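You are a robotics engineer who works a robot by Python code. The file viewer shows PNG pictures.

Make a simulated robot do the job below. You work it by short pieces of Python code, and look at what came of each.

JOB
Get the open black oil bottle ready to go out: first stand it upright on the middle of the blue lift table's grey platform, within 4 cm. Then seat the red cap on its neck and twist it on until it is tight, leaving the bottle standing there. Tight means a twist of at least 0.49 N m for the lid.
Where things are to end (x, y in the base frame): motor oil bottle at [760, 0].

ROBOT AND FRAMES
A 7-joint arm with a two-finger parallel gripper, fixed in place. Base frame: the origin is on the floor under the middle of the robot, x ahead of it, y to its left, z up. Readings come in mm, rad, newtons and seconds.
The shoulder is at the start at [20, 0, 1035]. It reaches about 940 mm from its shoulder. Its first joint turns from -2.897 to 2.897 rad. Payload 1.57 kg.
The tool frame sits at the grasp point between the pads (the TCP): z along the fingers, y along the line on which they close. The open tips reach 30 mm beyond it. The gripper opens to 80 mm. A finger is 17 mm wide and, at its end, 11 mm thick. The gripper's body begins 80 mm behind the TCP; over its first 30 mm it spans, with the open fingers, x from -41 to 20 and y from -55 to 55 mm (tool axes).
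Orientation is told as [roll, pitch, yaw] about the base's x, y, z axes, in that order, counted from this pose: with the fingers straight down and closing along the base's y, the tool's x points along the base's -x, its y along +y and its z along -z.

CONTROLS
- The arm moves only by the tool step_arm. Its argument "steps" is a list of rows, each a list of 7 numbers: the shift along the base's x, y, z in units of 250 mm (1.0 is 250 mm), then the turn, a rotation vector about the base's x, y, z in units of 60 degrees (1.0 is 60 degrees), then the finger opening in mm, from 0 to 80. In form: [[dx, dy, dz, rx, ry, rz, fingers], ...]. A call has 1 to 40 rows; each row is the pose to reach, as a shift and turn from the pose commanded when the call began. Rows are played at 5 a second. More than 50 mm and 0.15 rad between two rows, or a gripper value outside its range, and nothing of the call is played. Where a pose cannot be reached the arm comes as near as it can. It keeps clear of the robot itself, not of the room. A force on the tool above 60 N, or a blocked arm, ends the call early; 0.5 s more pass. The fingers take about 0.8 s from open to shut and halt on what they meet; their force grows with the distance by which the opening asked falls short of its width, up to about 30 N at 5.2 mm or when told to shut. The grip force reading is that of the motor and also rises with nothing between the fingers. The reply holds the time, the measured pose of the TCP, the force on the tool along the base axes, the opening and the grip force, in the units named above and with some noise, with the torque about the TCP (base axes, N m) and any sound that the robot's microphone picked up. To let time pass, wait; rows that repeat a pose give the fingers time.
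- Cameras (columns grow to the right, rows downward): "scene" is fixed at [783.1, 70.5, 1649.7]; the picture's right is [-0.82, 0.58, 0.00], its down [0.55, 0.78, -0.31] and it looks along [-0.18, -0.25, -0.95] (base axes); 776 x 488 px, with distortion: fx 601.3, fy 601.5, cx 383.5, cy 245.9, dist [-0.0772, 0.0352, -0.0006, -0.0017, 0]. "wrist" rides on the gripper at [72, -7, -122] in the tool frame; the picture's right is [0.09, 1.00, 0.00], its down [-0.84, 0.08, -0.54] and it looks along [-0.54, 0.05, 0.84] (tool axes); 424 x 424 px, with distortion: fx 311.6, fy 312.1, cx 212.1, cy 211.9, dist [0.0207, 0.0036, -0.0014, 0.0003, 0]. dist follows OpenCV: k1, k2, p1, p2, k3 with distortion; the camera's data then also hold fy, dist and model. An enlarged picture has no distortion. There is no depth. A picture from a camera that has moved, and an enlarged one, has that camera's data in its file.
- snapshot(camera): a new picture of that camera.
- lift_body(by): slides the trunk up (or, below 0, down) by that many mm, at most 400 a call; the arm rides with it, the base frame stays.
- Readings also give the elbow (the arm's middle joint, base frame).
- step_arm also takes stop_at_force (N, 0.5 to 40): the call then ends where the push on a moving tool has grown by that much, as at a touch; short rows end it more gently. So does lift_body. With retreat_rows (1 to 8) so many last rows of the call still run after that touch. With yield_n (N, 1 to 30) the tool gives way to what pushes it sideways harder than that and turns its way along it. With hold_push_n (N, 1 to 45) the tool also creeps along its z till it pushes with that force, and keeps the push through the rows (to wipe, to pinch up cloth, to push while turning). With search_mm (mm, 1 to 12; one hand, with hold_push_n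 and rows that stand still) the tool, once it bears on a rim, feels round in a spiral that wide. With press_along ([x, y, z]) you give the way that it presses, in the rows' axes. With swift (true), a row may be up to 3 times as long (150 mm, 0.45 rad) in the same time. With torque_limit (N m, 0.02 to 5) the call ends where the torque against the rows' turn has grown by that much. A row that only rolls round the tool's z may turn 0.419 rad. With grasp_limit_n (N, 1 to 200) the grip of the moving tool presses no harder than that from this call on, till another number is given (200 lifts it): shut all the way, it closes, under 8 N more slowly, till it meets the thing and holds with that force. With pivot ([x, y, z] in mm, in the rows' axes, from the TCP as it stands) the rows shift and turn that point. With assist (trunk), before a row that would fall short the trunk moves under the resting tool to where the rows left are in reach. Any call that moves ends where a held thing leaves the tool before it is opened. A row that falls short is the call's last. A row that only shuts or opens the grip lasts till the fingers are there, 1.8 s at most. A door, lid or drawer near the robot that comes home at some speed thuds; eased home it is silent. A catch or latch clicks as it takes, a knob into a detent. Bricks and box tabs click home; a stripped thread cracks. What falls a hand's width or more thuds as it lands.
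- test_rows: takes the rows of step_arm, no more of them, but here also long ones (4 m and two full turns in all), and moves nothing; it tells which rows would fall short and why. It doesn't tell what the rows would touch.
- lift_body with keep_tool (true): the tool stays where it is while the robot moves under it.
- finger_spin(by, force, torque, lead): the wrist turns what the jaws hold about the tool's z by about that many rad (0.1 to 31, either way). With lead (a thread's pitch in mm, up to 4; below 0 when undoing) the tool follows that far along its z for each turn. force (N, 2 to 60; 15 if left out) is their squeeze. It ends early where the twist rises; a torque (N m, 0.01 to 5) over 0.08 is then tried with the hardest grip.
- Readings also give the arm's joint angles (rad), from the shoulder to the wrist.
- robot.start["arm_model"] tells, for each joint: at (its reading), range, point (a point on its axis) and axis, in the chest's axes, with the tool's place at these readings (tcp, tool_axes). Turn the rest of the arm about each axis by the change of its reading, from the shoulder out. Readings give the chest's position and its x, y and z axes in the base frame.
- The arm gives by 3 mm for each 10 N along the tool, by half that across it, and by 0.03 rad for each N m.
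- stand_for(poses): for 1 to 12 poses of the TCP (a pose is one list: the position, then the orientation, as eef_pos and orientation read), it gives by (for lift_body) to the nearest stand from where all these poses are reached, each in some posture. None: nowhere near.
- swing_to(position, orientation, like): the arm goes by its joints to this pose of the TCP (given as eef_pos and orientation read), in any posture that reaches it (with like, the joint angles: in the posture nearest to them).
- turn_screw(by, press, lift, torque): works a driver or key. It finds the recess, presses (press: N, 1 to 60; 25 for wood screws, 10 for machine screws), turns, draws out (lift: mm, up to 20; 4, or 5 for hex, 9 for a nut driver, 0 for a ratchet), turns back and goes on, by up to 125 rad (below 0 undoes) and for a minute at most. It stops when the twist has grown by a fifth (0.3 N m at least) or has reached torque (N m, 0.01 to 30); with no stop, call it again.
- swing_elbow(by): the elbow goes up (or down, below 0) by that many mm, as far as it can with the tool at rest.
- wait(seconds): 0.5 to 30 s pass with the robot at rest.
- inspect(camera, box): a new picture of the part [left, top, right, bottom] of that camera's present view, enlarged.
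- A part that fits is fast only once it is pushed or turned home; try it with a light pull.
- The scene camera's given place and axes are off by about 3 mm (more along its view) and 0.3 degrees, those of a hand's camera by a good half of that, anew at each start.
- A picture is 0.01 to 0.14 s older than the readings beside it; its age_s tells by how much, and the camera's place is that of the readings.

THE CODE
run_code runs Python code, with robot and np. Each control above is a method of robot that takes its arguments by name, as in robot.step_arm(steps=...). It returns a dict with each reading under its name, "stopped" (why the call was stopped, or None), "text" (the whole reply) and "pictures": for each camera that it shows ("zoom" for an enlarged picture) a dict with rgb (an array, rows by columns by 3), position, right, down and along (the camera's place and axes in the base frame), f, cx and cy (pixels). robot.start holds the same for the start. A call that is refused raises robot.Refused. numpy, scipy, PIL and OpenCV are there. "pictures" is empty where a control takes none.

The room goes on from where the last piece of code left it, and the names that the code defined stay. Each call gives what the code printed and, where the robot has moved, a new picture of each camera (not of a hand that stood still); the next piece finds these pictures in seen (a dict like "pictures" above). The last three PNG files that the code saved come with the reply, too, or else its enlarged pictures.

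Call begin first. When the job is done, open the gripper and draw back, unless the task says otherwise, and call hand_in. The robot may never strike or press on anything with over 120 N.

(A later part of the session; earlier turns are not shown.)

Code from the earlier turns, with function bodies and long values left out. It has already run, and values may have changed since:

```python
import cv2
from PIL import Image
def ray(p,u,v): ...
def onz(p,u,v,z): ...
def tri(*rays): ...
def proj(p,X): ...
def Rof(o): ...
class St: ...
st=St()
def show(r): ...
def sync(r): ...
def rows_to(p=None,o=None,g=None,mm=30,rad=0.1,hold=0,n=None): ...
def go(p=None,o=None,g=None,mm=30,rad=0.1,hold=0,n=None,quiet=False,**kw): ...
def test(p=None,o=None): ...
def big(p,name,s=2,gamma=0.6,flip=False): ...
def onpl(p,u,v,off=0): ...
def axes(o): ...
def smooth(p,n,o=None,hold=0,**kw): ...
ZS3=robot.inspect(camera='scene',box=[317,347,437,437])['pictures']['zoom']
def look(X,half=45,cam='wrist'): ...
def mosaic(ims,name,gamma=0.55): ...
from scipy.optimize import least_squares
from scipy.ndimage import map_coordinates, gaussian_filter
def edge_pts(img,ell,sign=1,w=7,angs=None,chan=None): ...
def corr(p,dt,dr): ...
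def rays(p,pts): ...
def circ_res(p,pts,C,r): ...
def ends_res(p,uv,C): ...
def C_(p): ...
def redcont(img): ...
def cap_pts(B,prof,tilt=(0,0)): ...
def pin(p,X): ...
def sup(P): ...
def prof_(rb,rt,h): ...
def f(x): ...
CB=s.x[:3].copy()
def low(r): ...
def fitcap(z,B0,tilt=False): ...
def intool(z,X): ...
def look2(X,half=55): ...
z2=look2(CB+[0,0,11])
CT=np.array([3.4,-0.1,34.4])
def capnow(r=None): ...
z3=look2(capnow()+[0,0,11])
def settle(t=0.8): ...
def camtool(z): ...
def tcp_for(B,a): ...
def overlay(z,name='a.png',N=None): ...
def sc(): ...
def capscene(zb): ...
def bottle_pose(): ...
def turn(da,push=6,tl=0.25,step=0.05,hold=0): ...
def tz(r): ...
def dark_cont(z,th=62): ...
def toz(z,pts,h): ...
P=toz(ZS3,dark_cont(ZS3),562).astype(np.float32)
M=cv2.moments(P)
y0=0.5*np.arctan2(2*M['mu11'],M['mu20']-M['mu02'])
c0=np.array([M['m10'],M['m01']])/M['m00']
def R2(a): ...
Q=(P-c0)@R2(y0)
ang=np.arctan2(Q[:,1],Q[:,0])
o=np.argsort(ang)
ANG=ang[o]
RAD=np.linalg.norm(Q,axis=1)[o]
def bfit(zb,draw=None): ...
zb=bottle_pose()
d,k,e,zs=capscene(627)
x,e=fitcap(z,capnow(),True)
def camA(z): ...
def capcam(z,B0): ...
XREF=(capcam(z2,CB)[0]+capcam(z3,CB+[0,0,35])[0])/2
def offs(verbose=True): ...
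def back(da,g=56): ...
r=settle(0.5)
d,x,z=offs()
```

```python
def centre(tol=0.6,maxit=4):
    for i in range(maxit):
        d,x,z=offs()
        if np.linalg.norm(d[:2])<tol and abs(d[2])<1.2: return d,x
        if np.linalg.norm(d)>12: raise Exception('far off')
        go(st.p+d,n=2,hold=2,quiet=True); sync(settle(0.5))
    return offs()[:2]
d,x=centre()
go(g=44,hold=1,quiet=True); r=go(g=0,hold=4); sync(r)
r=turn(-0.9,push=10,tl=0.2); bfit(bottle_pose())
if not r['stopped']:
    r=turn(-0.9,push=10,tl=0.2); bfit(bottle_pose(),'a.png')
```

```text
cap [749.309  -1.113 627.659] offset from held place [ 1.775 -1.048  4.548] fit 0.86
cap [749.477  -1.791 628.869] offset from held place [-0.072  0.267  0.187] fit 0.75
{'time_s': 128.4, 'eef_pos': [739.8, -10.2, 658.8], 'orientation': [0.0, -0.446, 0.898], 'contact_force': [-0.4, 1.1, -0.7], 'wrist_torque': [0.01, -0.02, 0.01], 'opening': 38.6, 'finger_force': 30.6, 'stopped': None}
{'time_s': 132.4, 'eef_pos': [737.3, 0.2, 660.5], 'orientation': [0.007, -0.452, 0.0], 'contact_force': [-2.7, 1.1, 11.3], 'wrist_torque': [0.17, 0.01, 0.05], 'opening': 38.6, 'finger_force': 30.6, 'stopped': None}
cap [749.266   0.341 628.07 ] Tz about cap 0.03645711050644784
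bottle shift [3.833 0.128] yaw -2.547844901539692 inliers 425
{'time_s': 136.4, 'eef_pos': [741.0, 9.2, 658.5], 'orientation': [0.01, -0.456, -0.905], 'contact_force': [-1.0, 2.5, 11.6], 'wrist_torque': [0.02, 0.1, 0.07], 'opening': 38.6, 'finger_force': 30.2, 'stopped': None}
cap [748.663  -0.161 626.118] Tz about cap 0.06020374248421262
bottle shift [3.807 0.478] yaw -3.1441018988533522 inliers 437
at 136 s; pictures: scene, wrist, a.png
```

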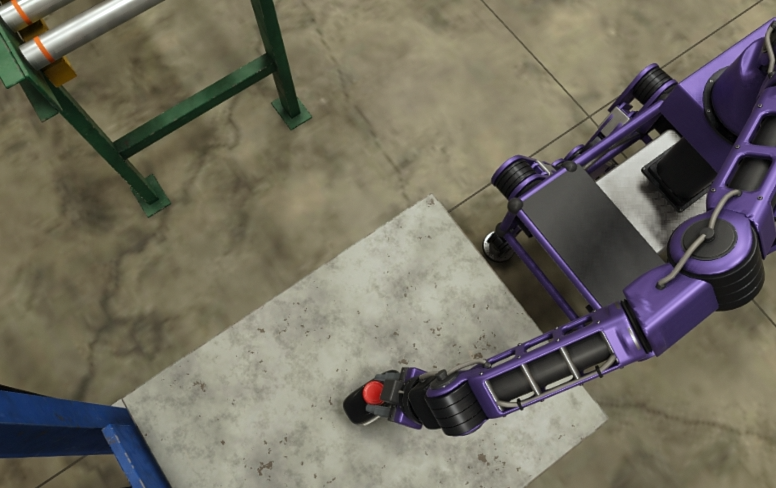

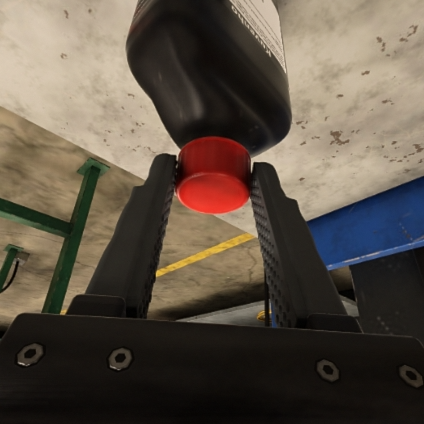

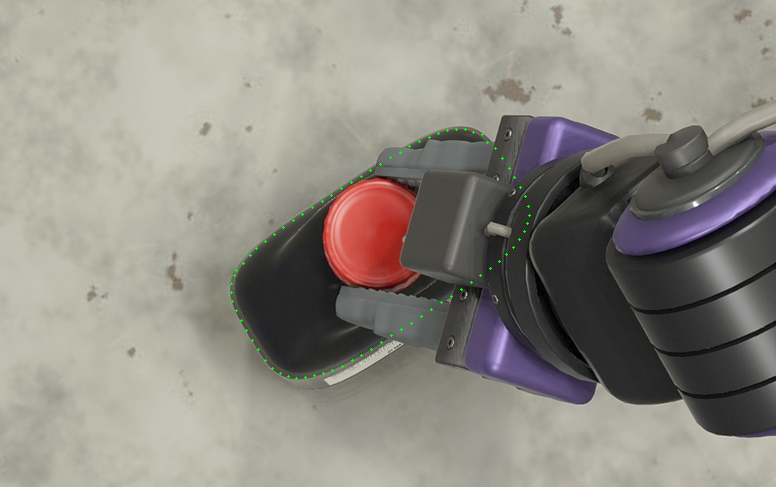

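```python
def release(up=4):
    r=go(st.p+[0,0,up],n=3,hold=1,quiet=True); print('unloaded',r['contact_force'],r['wrist_torque'])
    r=go(g=56,hold=2,quiet=True); sync(r)
def regrip(da):
    back(da); sync(settle(0.5)); d,x=centre()
    go(g=44,hold=1,quiet=True); r=go(g=0,hold=4); sync(r); return x
release(4); bfit(bottle_pose()); regrip(1.8); bfit(bottle_pose())
r=turn(-0.9,push=14,tl=0.2); bfit(bottle_pose(),'a.png')
if not r['stopped']:
    r=turn(-0.9,push=14,tl=0.2); bfit(bottle_pose(),'a.png')
```

```text
unloaded [0.9, 0.5, 3.8] [0.05, -0.04, 0.08]
bottle shift [3.868 0.895] yaw -3.144602899888407 inliers 355
{'time_s': 142.4, 'eef_pos': [741.6, -10.8, 656.2], 'orientation': [0.007, -0.449, 0.895], 'contact_force': [0.7, -0.7, 1.1], 'wrist_torque': [0.01, 0.04, 0.03], 'opening': 55.6, 'finger_force': 0.0, 'stopped': None}
cap [750.732  -1.118 625.964] offset from held place [1.104 1.484 2.366] fit 0.84
cap [750.25   -1.358 627.148] offset from held place [ 0.243  0.278 -0.04 ] fit 0.76
{'time_s': 146.5, 'eef_pos': [742.6, -10.0, 658.8], 'orientation': [0.007, -0.449, 0.893], 'contact_force': [-0.1, -0.6, 0.2], 'wrist_torque': [-0.02, 0.04, 0.05], 'opening': 38.7, 'finger_force': 29.9, 'stopped': None}
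bottle shift [3.947 0.728] yaw -3.072606155151436 inliers 538
{'time_s': 150.6, 'eef_pos': [737.2, 1.8, 658.1], 'orientation': [0.012, -0.459, 0.001], 'contact_force': [-2.2, 1.8, 14.2], 'wrist_torque': [0.32, 0.04, 0.13], 'opening': 38.7, 'finger_force': 30.9, 'stopped': None}
cap [749.392   2.125 625.755] Tz about cap 0.10733940145076508
bottle shift [5.195 1.605] yaw -5.737762397288712 inliers 429
{'time_s': 155.4, 'eef_pos': [744.8, 10.9, 658.3], 'orientation': [0.02, -0.465, -0.901], 'contact_force': [0.2, 0.8, 12.6], 'wrist_torque': [-0.05, -0.41, 0.2], 'opening': 38.9, 'finger_force': 29.9, 'stopped': None}
cap [752.95    1.556 626.032] Tz about cap 0.19161155188821516
bottle shift [5.924 0.832] yaw -52.96249949613037 inliers 418
at 155 s; pictures: scene, wrist, a.png
```

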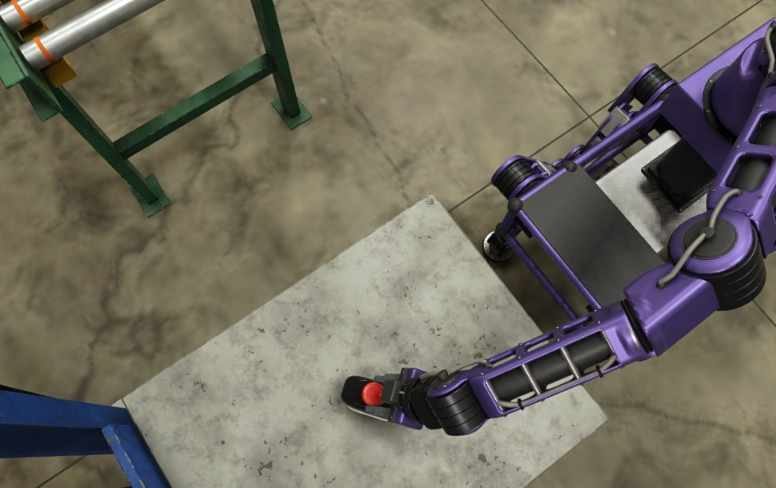

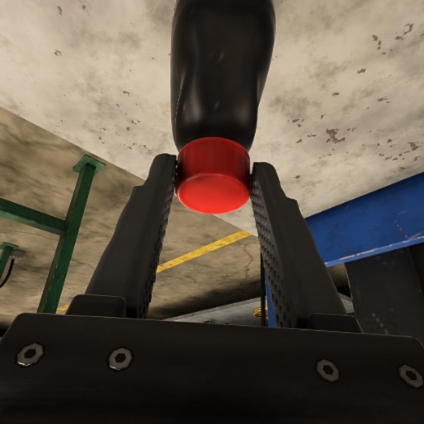

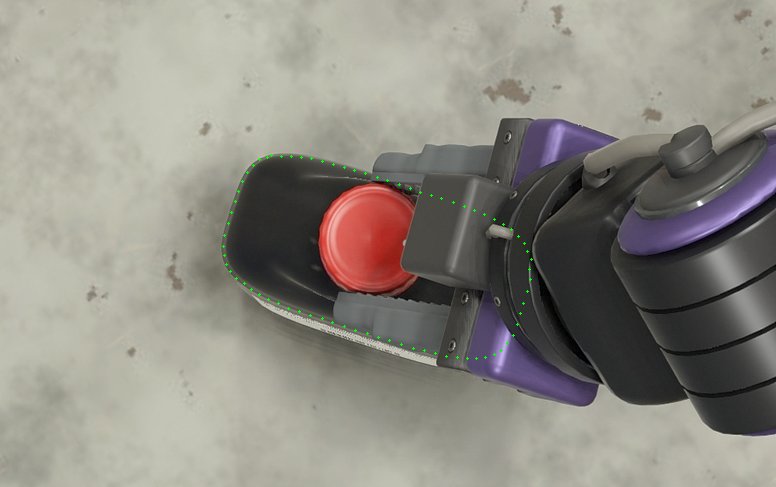

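```python
def wrench(n=4,t=0.5):
    F=[];Tq=[];P=[];O=[]
    for i in range(n):
        r=robot.wait(seconds=t); F.append(r['mean force']);Tq.append(r['wrist_torque']);P.append(r['eef_pos']);O.append(r['orientation'])
    sync(r); F=np.mean(F,0);Tq=np.mean(Tq,0); O=np.mean(O,0)
    piv=axes(O)@CT/1000; Mc=Tq-np.cross(piv,F)      # about the cap's bottom centre
    Mb=Mc+np.cross([0,0,0.205],F)                    # about the base centre
    Nn=F[2]+5.9; cop=np.array([-Mb[1],Mb[0]])/Nn*1000
    print('F',F,'Mcap',Mc,'CoP',cop,'ori',O,'cap',np.mean(P,0)+piv*1000)
    return F,Mc,cop
wrench(); offs()
release(5); bfit(bottle_pose())
back(1.25); sync(settle(0.5))
# deeper hold: shift the reference by the wanted change in the tool frame
CTn=np.array([4.8,-0.1,31.0]); 
z=look(capnow()+[0,0,8],60); A,o=camA(z); XREF=XREF+A.T@(axes(st.last['orientation'])@(CTn-CT)); CT=CTn
d,x=centre(); print(st.last['orientation'])
print(bfit(bottle_pose(),'a.png'))
```

```text
F [ 0.055  0.518 12.69 ] Mcap [ 0.086 -0.262  0.18 ] CoP [13.477 -1.077] ori [ 0.022 -0.464 -0.9  ] cap [752.988   1.619 626.124]
cap [751.894  -0.006 625.128] offset from held place [ 0.057 -0.582 -0.248] fit 0.88
unloaded [1.6, 1.1, 2.4] [0.03, -0.51, 0.1]
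bottle shift [5.81  0.995] yaw -53.76382670343942 inliers 314
{'time_s': 162.5, 'eef_pos': [739.5, -3.9, 655.4], 'orientation': [0.0, -0.451, 0.344], 'contact_force': [0.4, -0.3, 0.2], 'wrist_torque': [0.01, 0.01, -0.01], 'opening': 55.7, 'finger_force': 0.1, 'stopped': None}
cap [753.334  -0.759 625.859] offset from held place [4.335 1.096 0.228] fit 0.98
cap [752.488  -1.211 625.529] offset from held place [ 0.871 -0.138  0.983] fit 0.92
cap [752.396  -0.889 625.798] offset from held place [ 0.05   0.422 -0.044] fit 0.9
[0.0, -0.45, 0.35]
bottle shift [5.701 0.661] yaw -53.76680145210149 inliers 514
[754.778   3.63   -0.938]
at 166 s; pictures: scene, wrist, a.png
```

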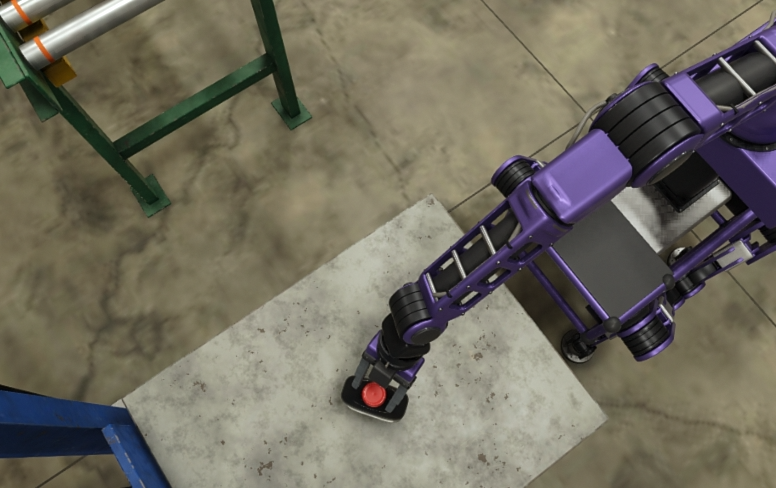

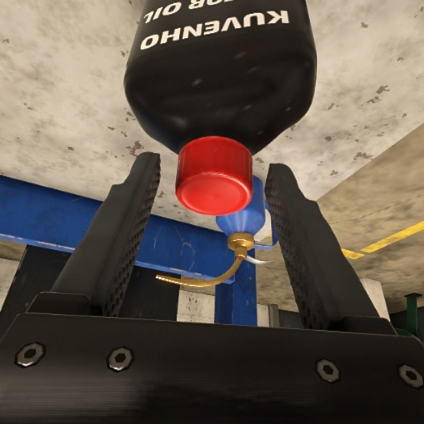

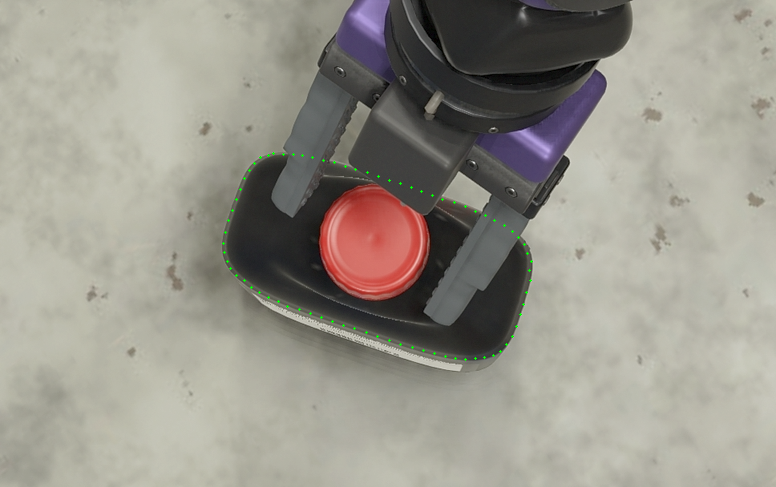

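```python
def press(F,shift=(0,0,0),rot=(0,0,0),n=6,hold=4,tl=None):
    rows=[[float(x) for x in list(np.array(shift)*i/n/250)+list(np.array(rot)*i/n/(np.pi/3))+[0]] for i in range(1,n+1)]; rows+=[rows[-1]]*hold
    piv=axes(st.last['orientation'])@CT
    kw=dict(steps=rows,pivot=[float(x) for x in piv],hold_push_n=F,press_along=[0,0,-1])
    if tl: kw['torque_limit']=tl
    r=robot.step_arm(**kw); sync(r); st.g=0; show(r); return r
go(g=44,hold=1,quiet=True); r=go(g=0,hold=4); sync(r)
wrench(2); offs()
for F in [12,22]:
    press(F); wrench(3); offs()
```

```text
{'time_s': 168.0, 'eef_pos': [742.0, -2.5, 655.3], 'orientation': [0.0, -0.45, 0.35], 'contact_force': [-0.1, 0.3, -0.4], 'wrist_torque': [0.01, -0.01, 0.03], 'opening': 38.6, 'finger_force': 30.0, 'stopped': None}
F [-0.415  0.775 -0.045] Mcap [-0.023 -0.018  0.007] CoP [ 17.577 -31.083] ori [ 0.   -0.45  0.35] cap [750.641   0.548 625.298]
cap [752.698  -1.063 625.575] offset from held place [ 0.375  0.09  -0.169] fit 0.93
{'time_s': 171.3, 'eef_pos': [744.9, -3.4, 655.2], 'orientation': [0.0, -0.45, 0.35], 'contact_force': [-3.8, 0.6, 11.8], 'wrist_torque': [-0.02, 0.23, 0.01], 'opening': 38.6, 'finger_force': 29.9, 'stopped': None}
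F [-4.013  1.16  12.077] Mcap [-0.092  0.191 -0.026] CoP [ 35.164 -18.324] ori [ 0.   -0.45  0.35] cap [753.574  -0.252 625.198]
cap [753.345   0.27  625.262] offset from held place [ 0.384  0.11  -0.201] fit 0.93
{'time_s': 175.0, 'eef_pos': [745.2, -3.2, 655.1], 'orientation': [-0.001, -0.459, 0.35], 'contact_force': [-5.0, 2.3, 21.0], 'wrist_torque': [0.03, 0.14, 0.0], 'opening': 38.6, 'finger_force': 30.3, 'stopped': None}
F [-5.267  1.283 21.597] Mcap [-0.074  0.168  0.019] CoP [ 33.172 -12.249] ori [ 0.001 -0.459  0.35 ] cap [754.113   0.012 625.282]
cap [753.422  -1.798 624.968] offset from held place [ 0.309  0.108 -0.261] fit 0.92
at 177 s; pictures: scene, wrist, 237_zoom.png, 243_zoom.png, 249_zoom.png
```

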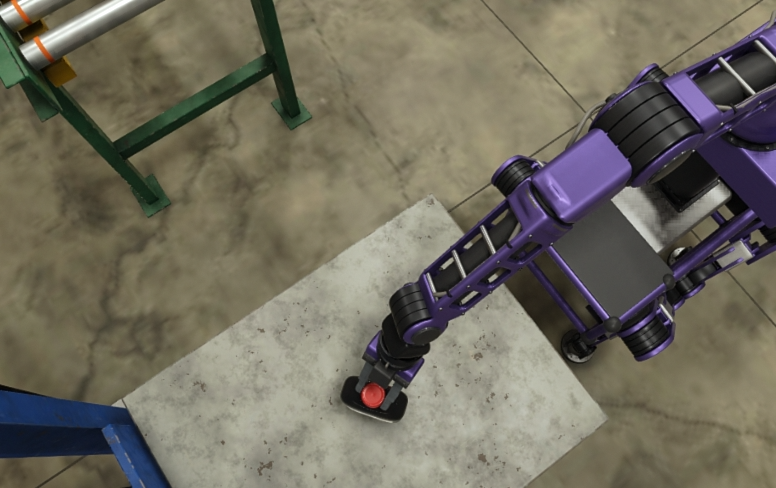

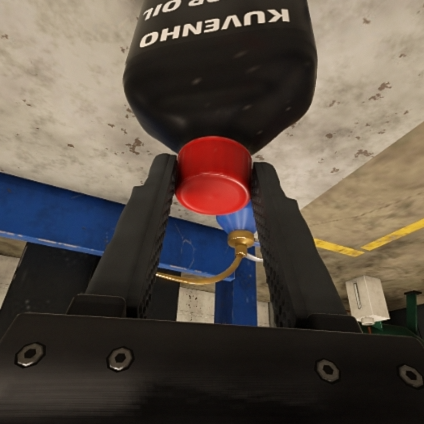

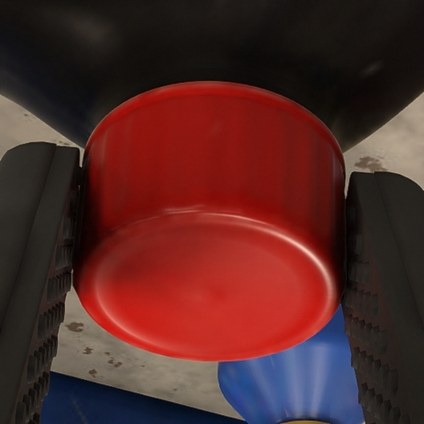

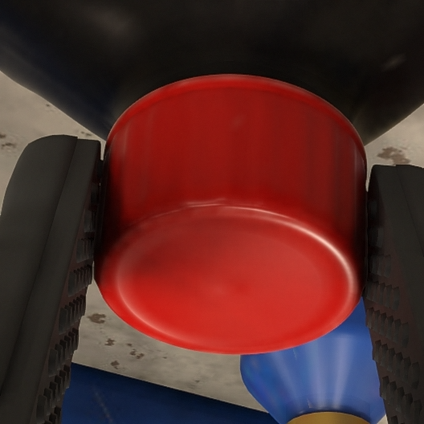

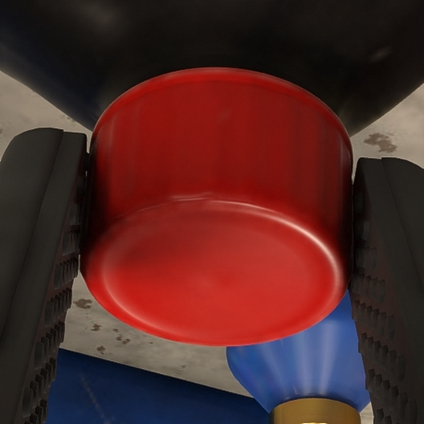

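```python
def null(F,tol=6,maxit=6,k=0.35):
    f,M,cop=wrench(2)
    for i in range(maxit):
        if np.linalg.norm(cop)<tol and abs(f[2]-F)<3: break
        eq=-cop/1000*(f[2]+5.9)/0.205     # side force that would put the load there
        sh=np.clip(k*eq,-2,2); print(' shift',sh)
        press(F,shift=[sh[0],sh[1],0],n=4,hold=3); f,M,cop=wrench(2)
    return f,M,cop
null(22); offs(); bfit(bottle_pose(),'a.png')
```

```text
F [-4.825  1.41  21.375] Mcap [-0.13   0.211 -0.023] CoP [ 28.514 -15.346] ori [ 0.   -0.46  0.35] cap [754.272   0.05  625.291]
 shift [-1.328  0.715]
{'time_s': 179.1, 'eef_pos': [745.1, -2.9, 655.1], 'orientation': [-0.004, -0.463, 0.353], 'contact_force': [-5.0, 0.5, 22.0], 'wrist_torque': [0.07, -0.02, 0.03], 'opening': 38.6, 'finger_force': 29.9, 'stopped': None}
F [-4.105  0.17  22.175] Mcap [-0.023  0.083  0.021] CoP [27.02  -2.069] ori [-0.004 -0.463  0.351] cap [754.145   0.174 625.221]
 shift [-1.295  0.099]
{'time_s': 181.7, 'eef_pos': [744.4, -3.2, 655.0], 'orientation': [-0.004, -0.465, 0.351], 'contact_force': [-3.2, -1.1, 22.4], 'wrist_torque': [0.12, -0.07, 0.01], 'opening': 38.6, 'finger_force': 30.5, 'stopped': None}
F [-2.98 -0.4  21.93] Mcap [0.044 0.056 0.054] CoP [19.953  4.531] ori [-0.004 -0.465  0.351] cap [753.502  -0.106 625.14 ]
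 shift [-0.948 -0.215]
{'time_s': 184.4, 'eef_pos': [744.0, -2.7, 656.4], 'orientation': [-0.005, -0.468, 0.351], 'contact_force': [-1.8, 1.8, 23.0], 'wrist_torque': [0.15, -0.15, 0.05], 'opening': 38.6, 'finger_force': 29.9, 'stopped': None}
F [-1.875  1.22  23.3  ] Mcap [0.026 0.094 0.038] CoP [ 9.944 -7.666] ori [-0.005 -0.469  0.351] cap [753.224   0.406 626.579]
 shift [-0.496  0.382]
{'time_s': 187.1, 'eef_pos': [743.8, -2.7, 656.4], 'orientation': [-0.005, -0.469, 0.351], 'contact_force': [0.2, -0.1, 23.0], 'wrist_torque': [0.13, -0.09, 0.03], 'opening': 38.6, 'finger_force': 30.5, 'stopped': None}
F [ 0.18  -0.285 22.345] Mcap [0.064 0.111 0.033] CoP [-5.253  4.338] ori [-0.005 -0.469  0.351] cap [753.024   0.406 626.579]
 shift [ 0.253 -0.209]
{'time_s': 189.8, 'eef_pos': [743.7, -2.7, 656.4], 'orientation': [-0.005, -0.469, 0.351], 'contact_force': [2.1, 0.1, 20.9], 'wrist_torque': [0.16, -0.1, 0.06], 'opening': 38.6, 'finger_force': 30.1, 'stopped': None}
F [ 0.755 -0.16  20.62 ] Mcap [ 0.076  0.078 -0.006] CoP [-8.767  4.092] ori [-0.005 -0.469  0.351] cap [752.924   0.406 626.579]
 shift [ 0.397 -0.185]
{'time_s': 192.3, 'eef_pos': [744.0, -2.7, 656.4], 'orientation': [-0.005, -0.469, 0.351], 'contact_force': [-2.4, 1.0, 23.1], 'wrist_torque': [0.11, -0.08, 0.03], 'opening': 38.6, 'finger_force': 30.0, 'stopped': None}
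F [-2.06   0.935 23.305] Mcap [0.01  0.024 0.015] CoP [13.654 -6.23 ] ori [-0.005 -0.469  0.351] cap [753.174   0.406 626.579]
cap [751.831  -1.389 624.138] offset from held place [ 0.114  0.034 -0.156] fit 0.98
bottle shift [6.597 0.539] yaw -54.2527666300569 inliers 548
at 193 s; pictures: scene, wrist, a.png
```

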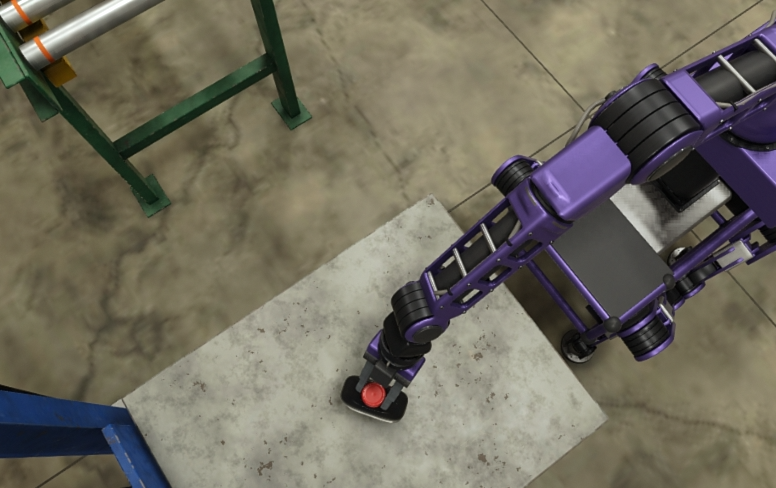

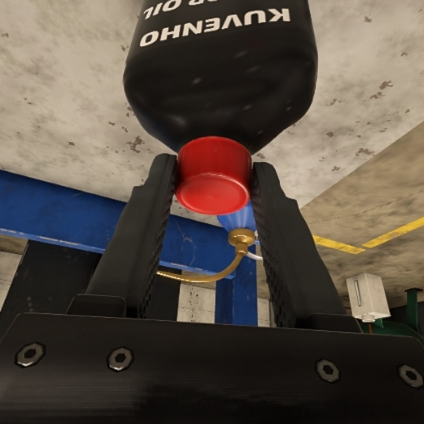

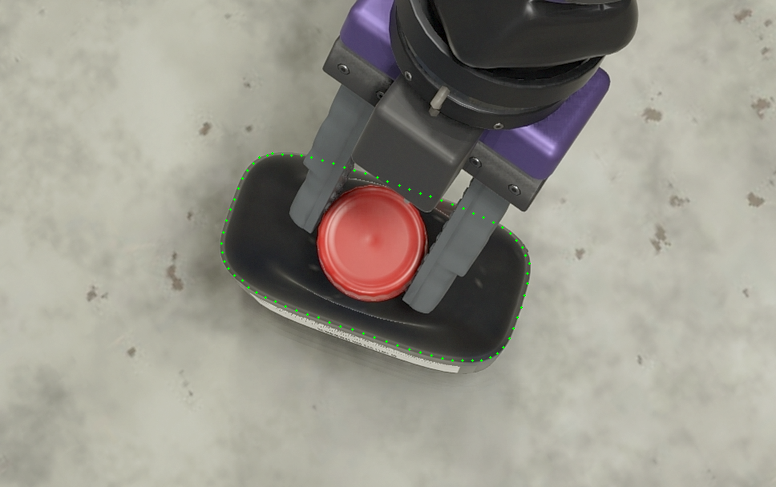

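```python
def pitchvec(a,amt): return amt*np.array([-np.sin(a),np.cos(a),0])
press(32,shift=[-1.6,0,0],rot=pitchvec(0.35,0.015)); null(32,tol=10,maxit=3,k=0.25); offs()
def bf(): 
    return np.degrees(bfit(bottle_pose(),'a.png')[2])
b0=bf()
for i in range(4):
    r=press(32,rot=[0,0,-0.06],n=4,hold=1); f,M,cop=wrench(2); b=bf()
    if M[2]>0.62 or r['stopped']: break
offs()
```

```text
{'time_s': 195.5, 'eef_pos': [744.1, -2.6, 656.4], 'orientation': [-0.007, -0.468, 0.353], 'contact_force': [-4.2, 0.5, 33.2], 'wrist_torque': [0.15, -0.35, 0.19], 'opening': 38.6, 'finger_force': 30.3, 'stopped': None}
F [-1.75 -0.02 31.75] Mcap [ 0.077 -0.034  0.14 ] CoP [10.44   2.154] ori [-0.005 -0.469  0.351] cap [753.324   0.506 626.579]
 shift [-0.479 -0.099]
{'time_s': 198.1, 'eef_pos': [744.1, -2.6, 656.4], 'orientation': [-0.006, -0.466, 0.348], 'contact_force': [-2.4, 0.2, 33.9], 'wrist_torque': [0.19, -0.26, 0.11], 'opening': 38.6, 'finger_force': 30.4, 'stopped': None}
F [-1.59   0.525 31.635] Mcap [ 0.079 -0.058  0.07 ] CoP [10.221 -0.767] ori [-0.006 -0.466  0.348] cap [753.26    0.419 626.55 ]
 shift [-0.468  0.035]
{'time_s': 200.7, 'eef_pos': [744.1, -2.6, 656.3], 'orientation': [-0.006, -0.466, 0.348], 'contact_force': [-2.1, 0.9, 32.0], 'wrist_torque': [0.16, -0.34, 0.08], 'opening': 38.6, 'finger_force': 29.8, 'stopped': None}
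F [-1.365  0.445 31.88 ] Mcap [ 0.085 -0.034  0.042] CoP [ 8.307 -0.173] ori [-0.005 -0.466  0.347] cap [753.251   0.443 626.45 ]
cap [753.127  -1.664 625.585] offset from held place [ 0.238  0.099 -0.124] fit 0.94
bottle shift [6.696 0.559] yaw -54.46684147855931 inliers 541
{'time_s': 202.9, 'eef_pos': [743.9, -2.2, 656.3], 'orientation': [-0.004, -0.468, 0.302], 'contact_force': [-0.4, -0.1, 31.0], 'wrist_torque': [-0.02, -0.29, 0.35], 'opening': 38.6, 'finger_force': 30.2, 'stopped': None}
F [-1.335  0.275 31.795] Mcap [-0.098 -0.028  0.279] CoP [ 8.007 -4.091] ori [-0.004 -0.468  0.301] cap [753.23    0.462 626.469]
bottle shift [6.665 0.588] yaw -54.68832909963287 inliers 505
{'time_s': 205.2, 'eef_pos': [742.6, -2.2, 655.1], 'orientation': [-0.006, -0.47, 0.244], 'contact_force': [0.4, 1.3, 31.9], 'wrist_torque': [0.06, -0.2, 0.43], 'opening': 38.6, 'finger_force': 30.2, 'stopped': None}
F [-0.61   0.095 31.63 ] Mcap [-0.067  0.062  0.388] CoP [ 1.68  -2.302] ori [-0.007 -0.468  0.243] cap [752.241  -0.074 625.319]
bottle shift [6.765 0.748] yaw -55.272929835474926 inliers 540
{'time_s': 207.3, 'eef_pos': [742.6, -1.4, 655.0], 'orientation': [-0.009, -0.465, 0.184], 'contact_force': [-1.0, -0.1, 32.2], 'wrist_torque': [-0.01, -0.2, 0.41], 'opening': 38.6, 'finger_force': 29.7, 'stopped': None}
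F [-0.675 -0.705 31.77 ] Mcap [-0.081  0.046  0.411] CoP [2.461 1.695] ori [-0.011 -0.463  0.184] cap [752.069  -0.086 625.123]
bottle shift [6.782 0.903] yaw -56.96291690248503 inliers 521
{'time_s': 209.5, 'eef_pos': [742.9, -0.4, 654.9], 'orientation': [-0.006, -0.468, 0.126], 'contact_force': [-0.5, 1.6, 30.8], 'wrist_torque': [0.03, -0.25, 0.52], 'opening': 38.6, 'finger_force': 30.3, 'stopped': None}
F [-0.3    0.815 31.02 ] Mcap [-0.095  0.056  0.442] CoP [ 0.148 -7.096] ori [-0.008 -0.468  0.121] cap [752.571   0.425 625.07 ]
bottle shift [6.943 0.851] yaw -59.400629928537356 inliers 517
cap [753.87   -1.108 624.8  ] offset from held place [0.252 0.103 0.259] fit 1.05
at 211 s; pictures: scene, wrist, a.png
```

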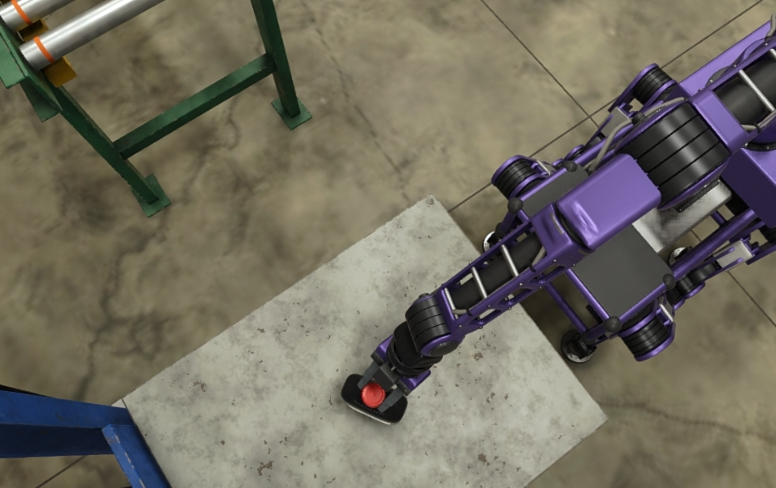

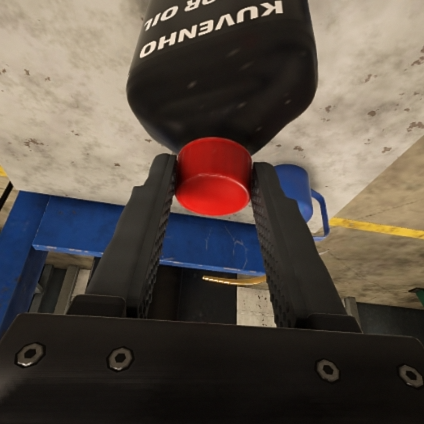

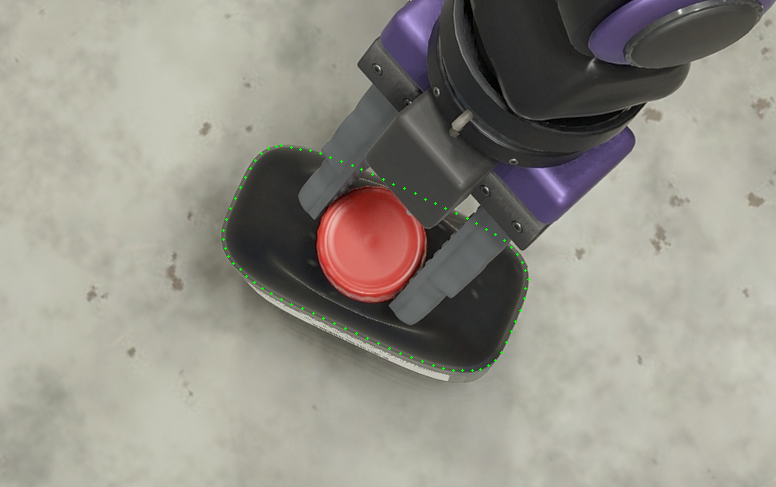

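```python
press(43,shift=[-1.6,0,0],rot=pitchvec(0.12,0.012)); f,M,cop=null(43,tol=9,maxit=3,k=0.2); d,_,_=offs()
b0=bf()
for i in range(3):
    if d[2]>2: break
    r=press(43,rot=[0,0,-0.06],n=4,hold=1); f,M,cop=wrench(3); b=bf(); d,_,z=offs()
    if M[2]>0.62 or r['stopped']: break
big(z,'b.png')
```

```text
{'time_s': 212.7, 'eef_pos': [742.9, -0.4, 654.6], 'orientation': [-0.004, -0.473, 0.113], 'contact_force': [-0.8, 0.4, 43.7], 'wrist_torque': [0.1, -0.32, 0.24], 'opening': 38.6, 'finger_force': 29.8, 'stopped': None}
F [-1.315  0.885 43.73 ] Mcap [0.003 0.035 0.095] CoP [ 4.723 -3.605] ori [-0.006 -0.473  0.113] cap [752.718   0.526 624.818]
cap [752.464  -0.245 625.22 ] offset from held place [0.249 0.077 0.437] fit 1.02
bottle shift [7.051 0.902] yaw -59.52600452715004 inliers 513
{'time_s': 215.1, 'eef_pos': [743.6, 0.4, 654.9], 'orientation': [0.001, -0.468, 0.06], 'contact_force': [-0.6, -0.7, 40.5], 'wrist_torque': [0.06, -0.45, 0.45], 'opening': 38.6, 'finger_force': 29.5, 'stopped': None}
F [-1.39  -0.033 41.7  ] Mcap [ 0.046 -0.063  0.34 ] CoP [7.319 1.102] ori [ 0.003 -0.466  0.057] cap [753.226   0.929 625.049]
bottle shift [7.183 1.047] yaw -59.9856110332501 inliers 483
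cap [753.392  -0.228 625.659] offset from held place [ 0.349 -0.037  1.429] fit 1.05
{'time_s': 217.8, 'eef_pos': [742.5, -0.5, 652.3], 'orientation': [0.0, -0.468, 0.002], 'contact_force': [-1.1, -0.6, 42.7], 'wrist_torque': [0.03, -0.41, 0.41], 'opening': 38.4, 'finger_force': 29.4, 'stopped': None}
F [-1.43 -0.03 43.03] Mcap [-0.01  -0.071  0.207] CoP [ 7.435 -0.07 ] ori [ 0.002 -0.469 -0.004] cap [752.23   -0.5   622.344]
bottle shift [7.103 1.154] yaw -60.39667475064622 inliers 506
cap [752.295   0.369 625.422] offset from held place [ 0.128 -0.041  2.965] fit 1.12
at 219 s; pictures: scene, wrist, a.png, b.png
```

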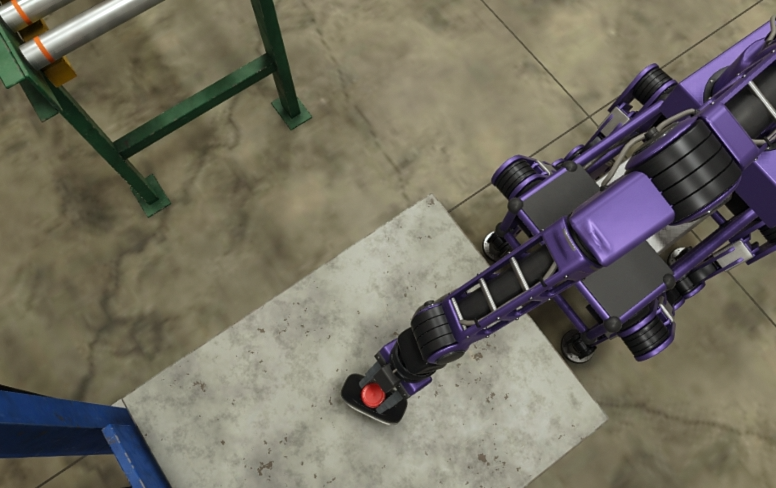

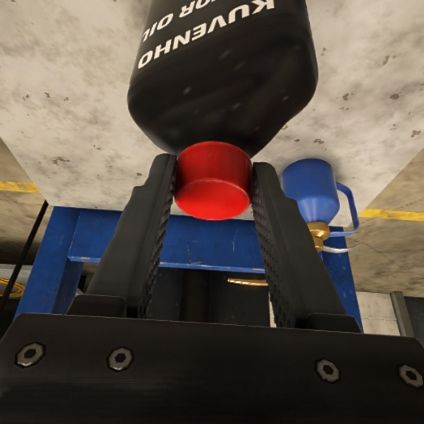

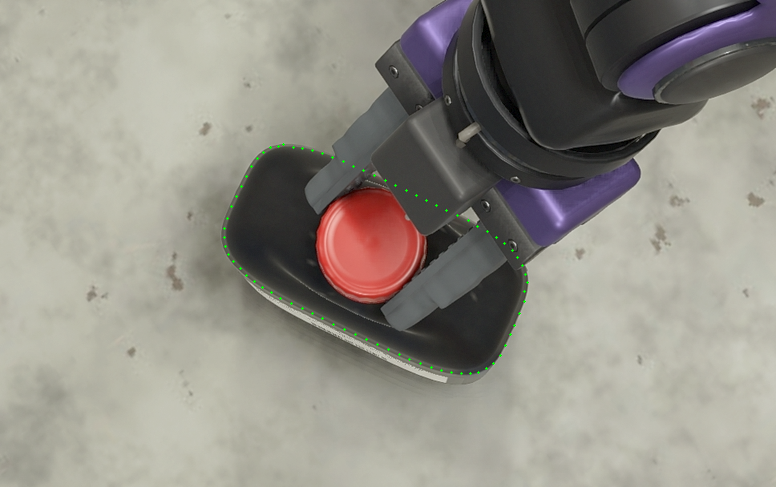

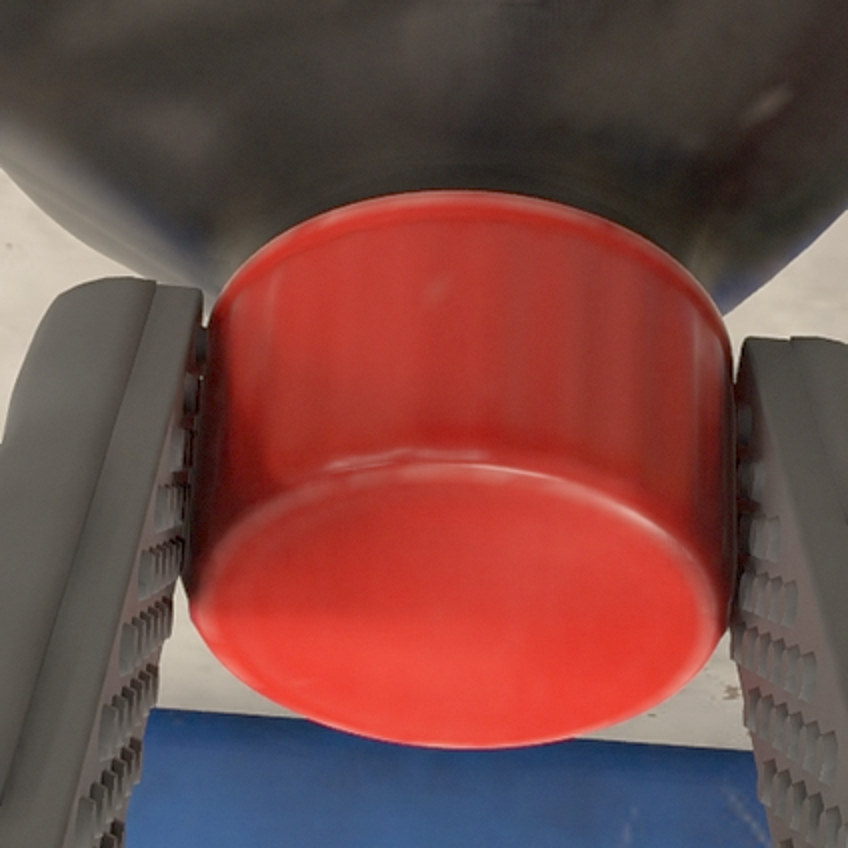

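```python
def unload(seq,dx,dp):
    a=st.last['orientation'][2]
    for F in seq:
        press(F,shift=[dx,0,0],rot=pitchvec(a,-dp),n=6,hold=2)
unload([28,14,3],2.1,0.009); wrench(1)
r=go(st.p+[0,0,1],n=1,g=56,hold=3); sync(r)
r=go(st.p+[0,0,34],mm=8,hold=2); sync(settle(0.5)); print(st.last['orientation'])
bfit(bottle_pose(),'a.png')
z=look([752.5,-0.5,636],60); x,e=fitcap(z,[752.5,-0.5,625.4]); print(x,e); big(z,'b.png')
```

```text
{'time_s': 221.1, 'eef_pos': [742.3, -0.4, 652.1], 'orientation': [0.002, -0.466, -0.009], 'contact_force': [0.1, 1.4, 27.0], 'wrist_torque': [0.0, -0.33, -0.02], 'opening': 38.4, 'finger_force': 29.5, 'stopped': None}
{'time_s': 222.9, 'eef_pos': [742.2, -0.4, 652.2], 'orientation': [0.004, -0.461, -0.011], 'contact_force': [-0.5, 0.8, 14.6], 'wrist_torque': [-0.09, -0.26, -0.1], 'opening': 38.4, 'finger_force': 30.2, 'stopped': None}
{'time_s': 224.7, 'eef_pos': [743.1, -0.6, 652.8], 'orientation': [-0.001, -0.458, -0.009], 'contact_force': [-0.1, 0.2, 3.1], 'wrist_torque': [-0.2, -0.14, 0.0], 'opening': 38.4, 'finger_force': 30.2, 'stopped': None}
F [-0.28  0.58  3.77] Mcap [-0.196 -0.113 -0.035] CoP [ 17.616 -32.609] ori [-0.002 -0.458 -0.009] cap [752.5    -0.847 622.873]
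{'time_s': 226.1, 'eef_pos': [741.9, 0.5, 651.0], 'orientation': [0.004, -0.452, -0.012], 'contact_force': [-0.3, -0.5, 0.0], 'wrist_torque': [-0.02, 0.02, 0.0], 'opening': 56.2, 'finger_force': 0.1, 'stopped': None}
{'time_s': 227.7, 'eef_pos': [742.9, 1.1, 685.4], 'orientation': [0.006, -0.452, -0.012], 'contact_force': [0.2, -0.6, -0.3], 'wrist_torque': [-0.01, -0.01, 0.0], 'opening': 56.2, 'finger_force': 0.0, 'stopped': None}
[0.006, -0.452, -0.012]
bottle shift [6.764 0.929] yaw -60.053207775808644 inliers 439
[751.765  -1.05  627.008] 0.6217740413457924
at 228 s; pictures: scene, wrist, a.png, b.png
```

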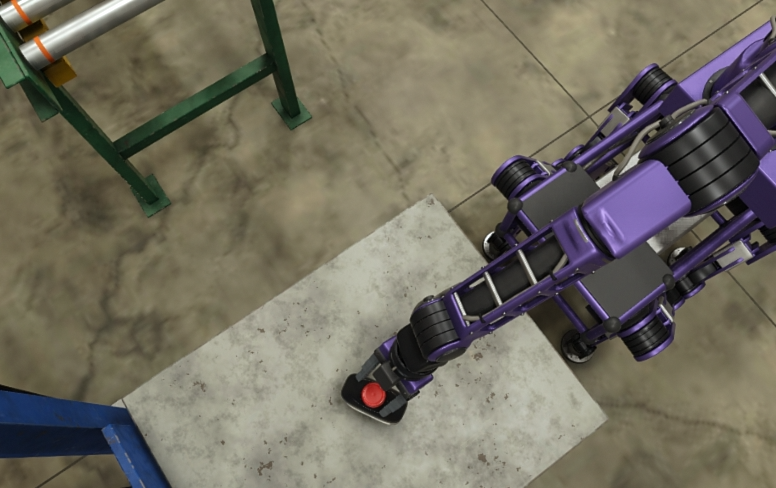

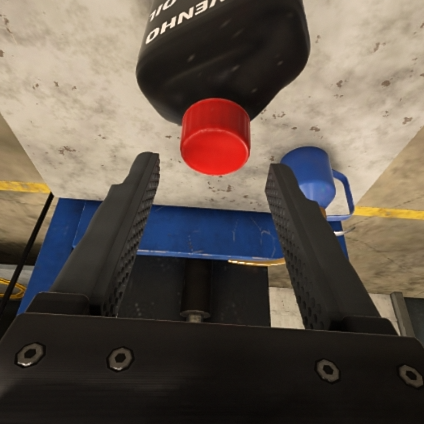

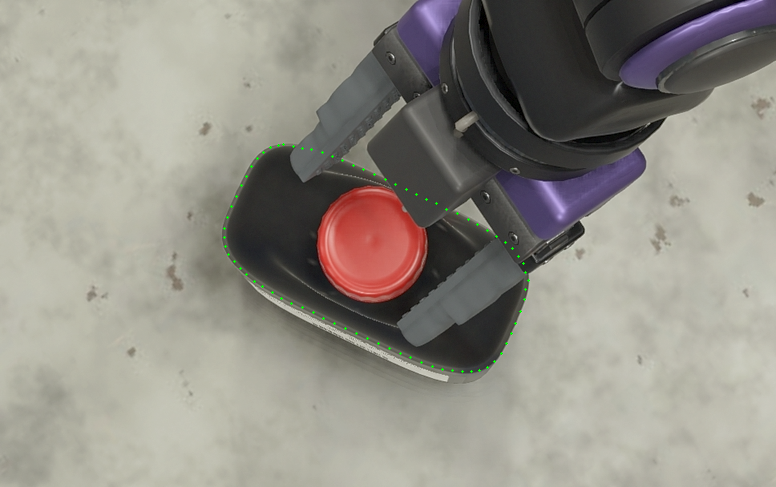

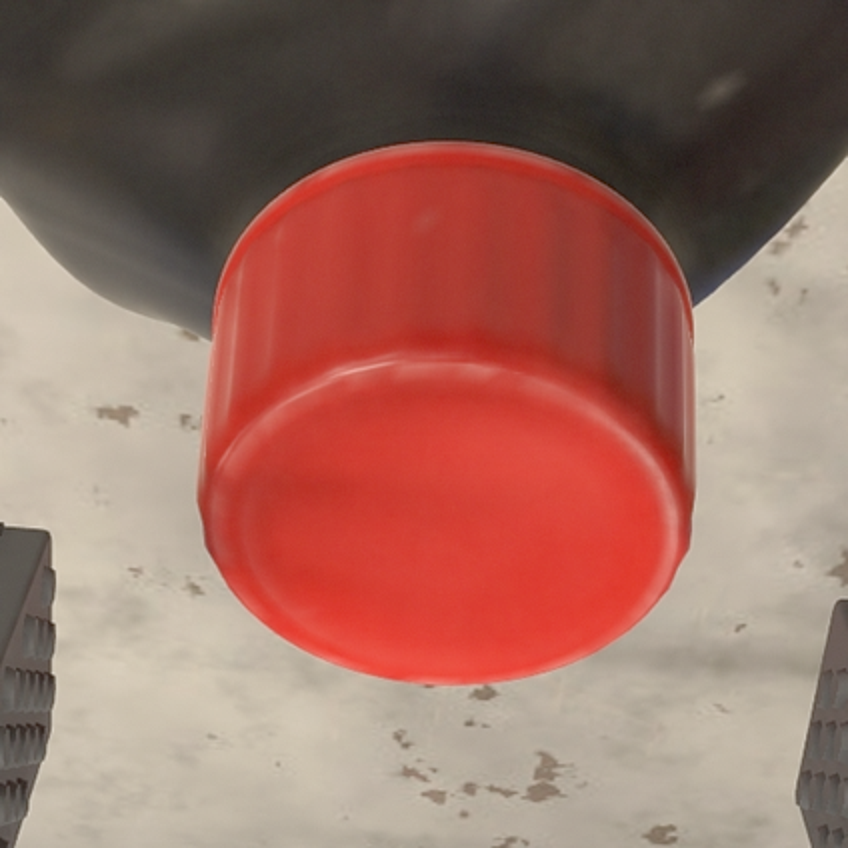

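```python
CTb=np.array([18.1,-0.1,49.9]); 
z=look([752.5,-0.5,636],60); A,o=camA(z); XREF=XREF+A.T@(axes(st.last['orientation'])@(CTb-CT))
CT=np.array([8.5,-0.1,30.]); HB=0.227
def offs(verbose=True):
    B=capnow()-[0,0,22]
    z=look(B+[0,0,8],60); xc,x,e=capcam(z,B); A,o=camA(z); d=A@(xc-XREF)
    if verbose: print('cap',x,'offset from held place',d,'fit',round(e,2))
    return d,x,z
def wrench(n=4,t=0.5):
    F=[];Tq=[];P=[];O=[]
    for i in range(n):
        r=robot.wait(seconds=t); F.append(r['mean force']);Tq.append(r['wrist_torque']);P.append(r['eef_pos']);O.append(r['orientation'])
    sync(r); F=np.mean(F,0);Tq=np.mean(Tq,0); O=np.mean(O,0)
    piv=axes(O)@CT/1000; Mc=Tq-np.cross(piv,F); Mb=Mc+np.cross([0,0,HB],F)
    cop=np.array([-Mb[1],Mb[0]])/(F[2]+5.9)*1000
    print('F',F,'Mcap',Mc,'CoP',cop,'ori',O,'tip',np.mean(P,0)+piv*1000,'open',r['opening'])
    return F,Mc,cop
def press(F,shift=(0,0,0),rot=(0,0,0),n=6,hold=4,tl=None):
    rows=[[float(x) for x in list(np.array(shift)*i/n/250)+list(np.array(rot)*i/n/(np.pi/3))+[st.g]] for i in range(1,n+1)]; rows+=[rows[-1]]*hold
    piv=axes(st.last['orientation'])@CT
    kw=dict(steps=rows,pivot=[float(x) for x in piv],hold_push_n=F,press_along=[0,0,-1])
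    if tl: kw['torque_limit']=tl
    r=robot.step_arm(**kw); sync(r); show(r); return r
go(st.p+[0,0,4],n=1,quiet=True); back(0.45,g=56); sync(settle(0.5))
ref0=sc(); b_ref0=bf()
go(g=30,hold=3); sync(settle(0.5))
for i in range(3):
    d,x,z=offs(); e=d+[0,0,4]
    if np.linalg.norm(e[:2])<0.5 and abs(e[2])<2: break
    go(st.p+e,n=3,hold=2,quiet=True); sync(settle(0.5))
d,x,z=offs(); big(z,'b.png'); big(sc(),'a.png',1,0.8); big(ref0,'c.png',1,0.8)
```

```text
{'time_s': 230.2, 'eef_pos': [740.2, -0.9, 688.3], 'orientation': [0.0, -0.455, 0.437], 'contact_force': [-0.4, -0.4, -0.3], 'wrist_torque': [0.01, 0.01, 0.0], 'opening': 56.2, 'finger_force': 0.0, 'stopped': None}
bottle shift [6.815 1.037] yaw -59.85755621160174 inliers 491
{'time_s': 232.1, 'eef_pos': [742.0, -2.3, 689.0], 'orientation': [0.002, -0.457, 0.434], 'contact_force': [-0.2, 0.0, -0.1], 'wrist_torque': [-0.01, -0.03, 0.03], 'opening': 30.1, 'finger_force': 0.2, 'stopped': None}
cap [752.102  -0.901 627.011] offset from held place [ 4.76  -0.288 -9.922] fit 0.53
cap [752.856  -1.101 625.954] offset from held place [ 1.011 -0.771 -3.583] fit 0.6
cap [753.489  -0.522 625.438] offset from held place [ 0.008 -0.278 -4.57 ] fit 0.56
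cap [753.482  -0.521 625.444] offset from held place [ 0.002 -0.276 -4.564] fit 0.57
at 236 s; pictures: scene, wrist, b.png, a.png, c.png
```

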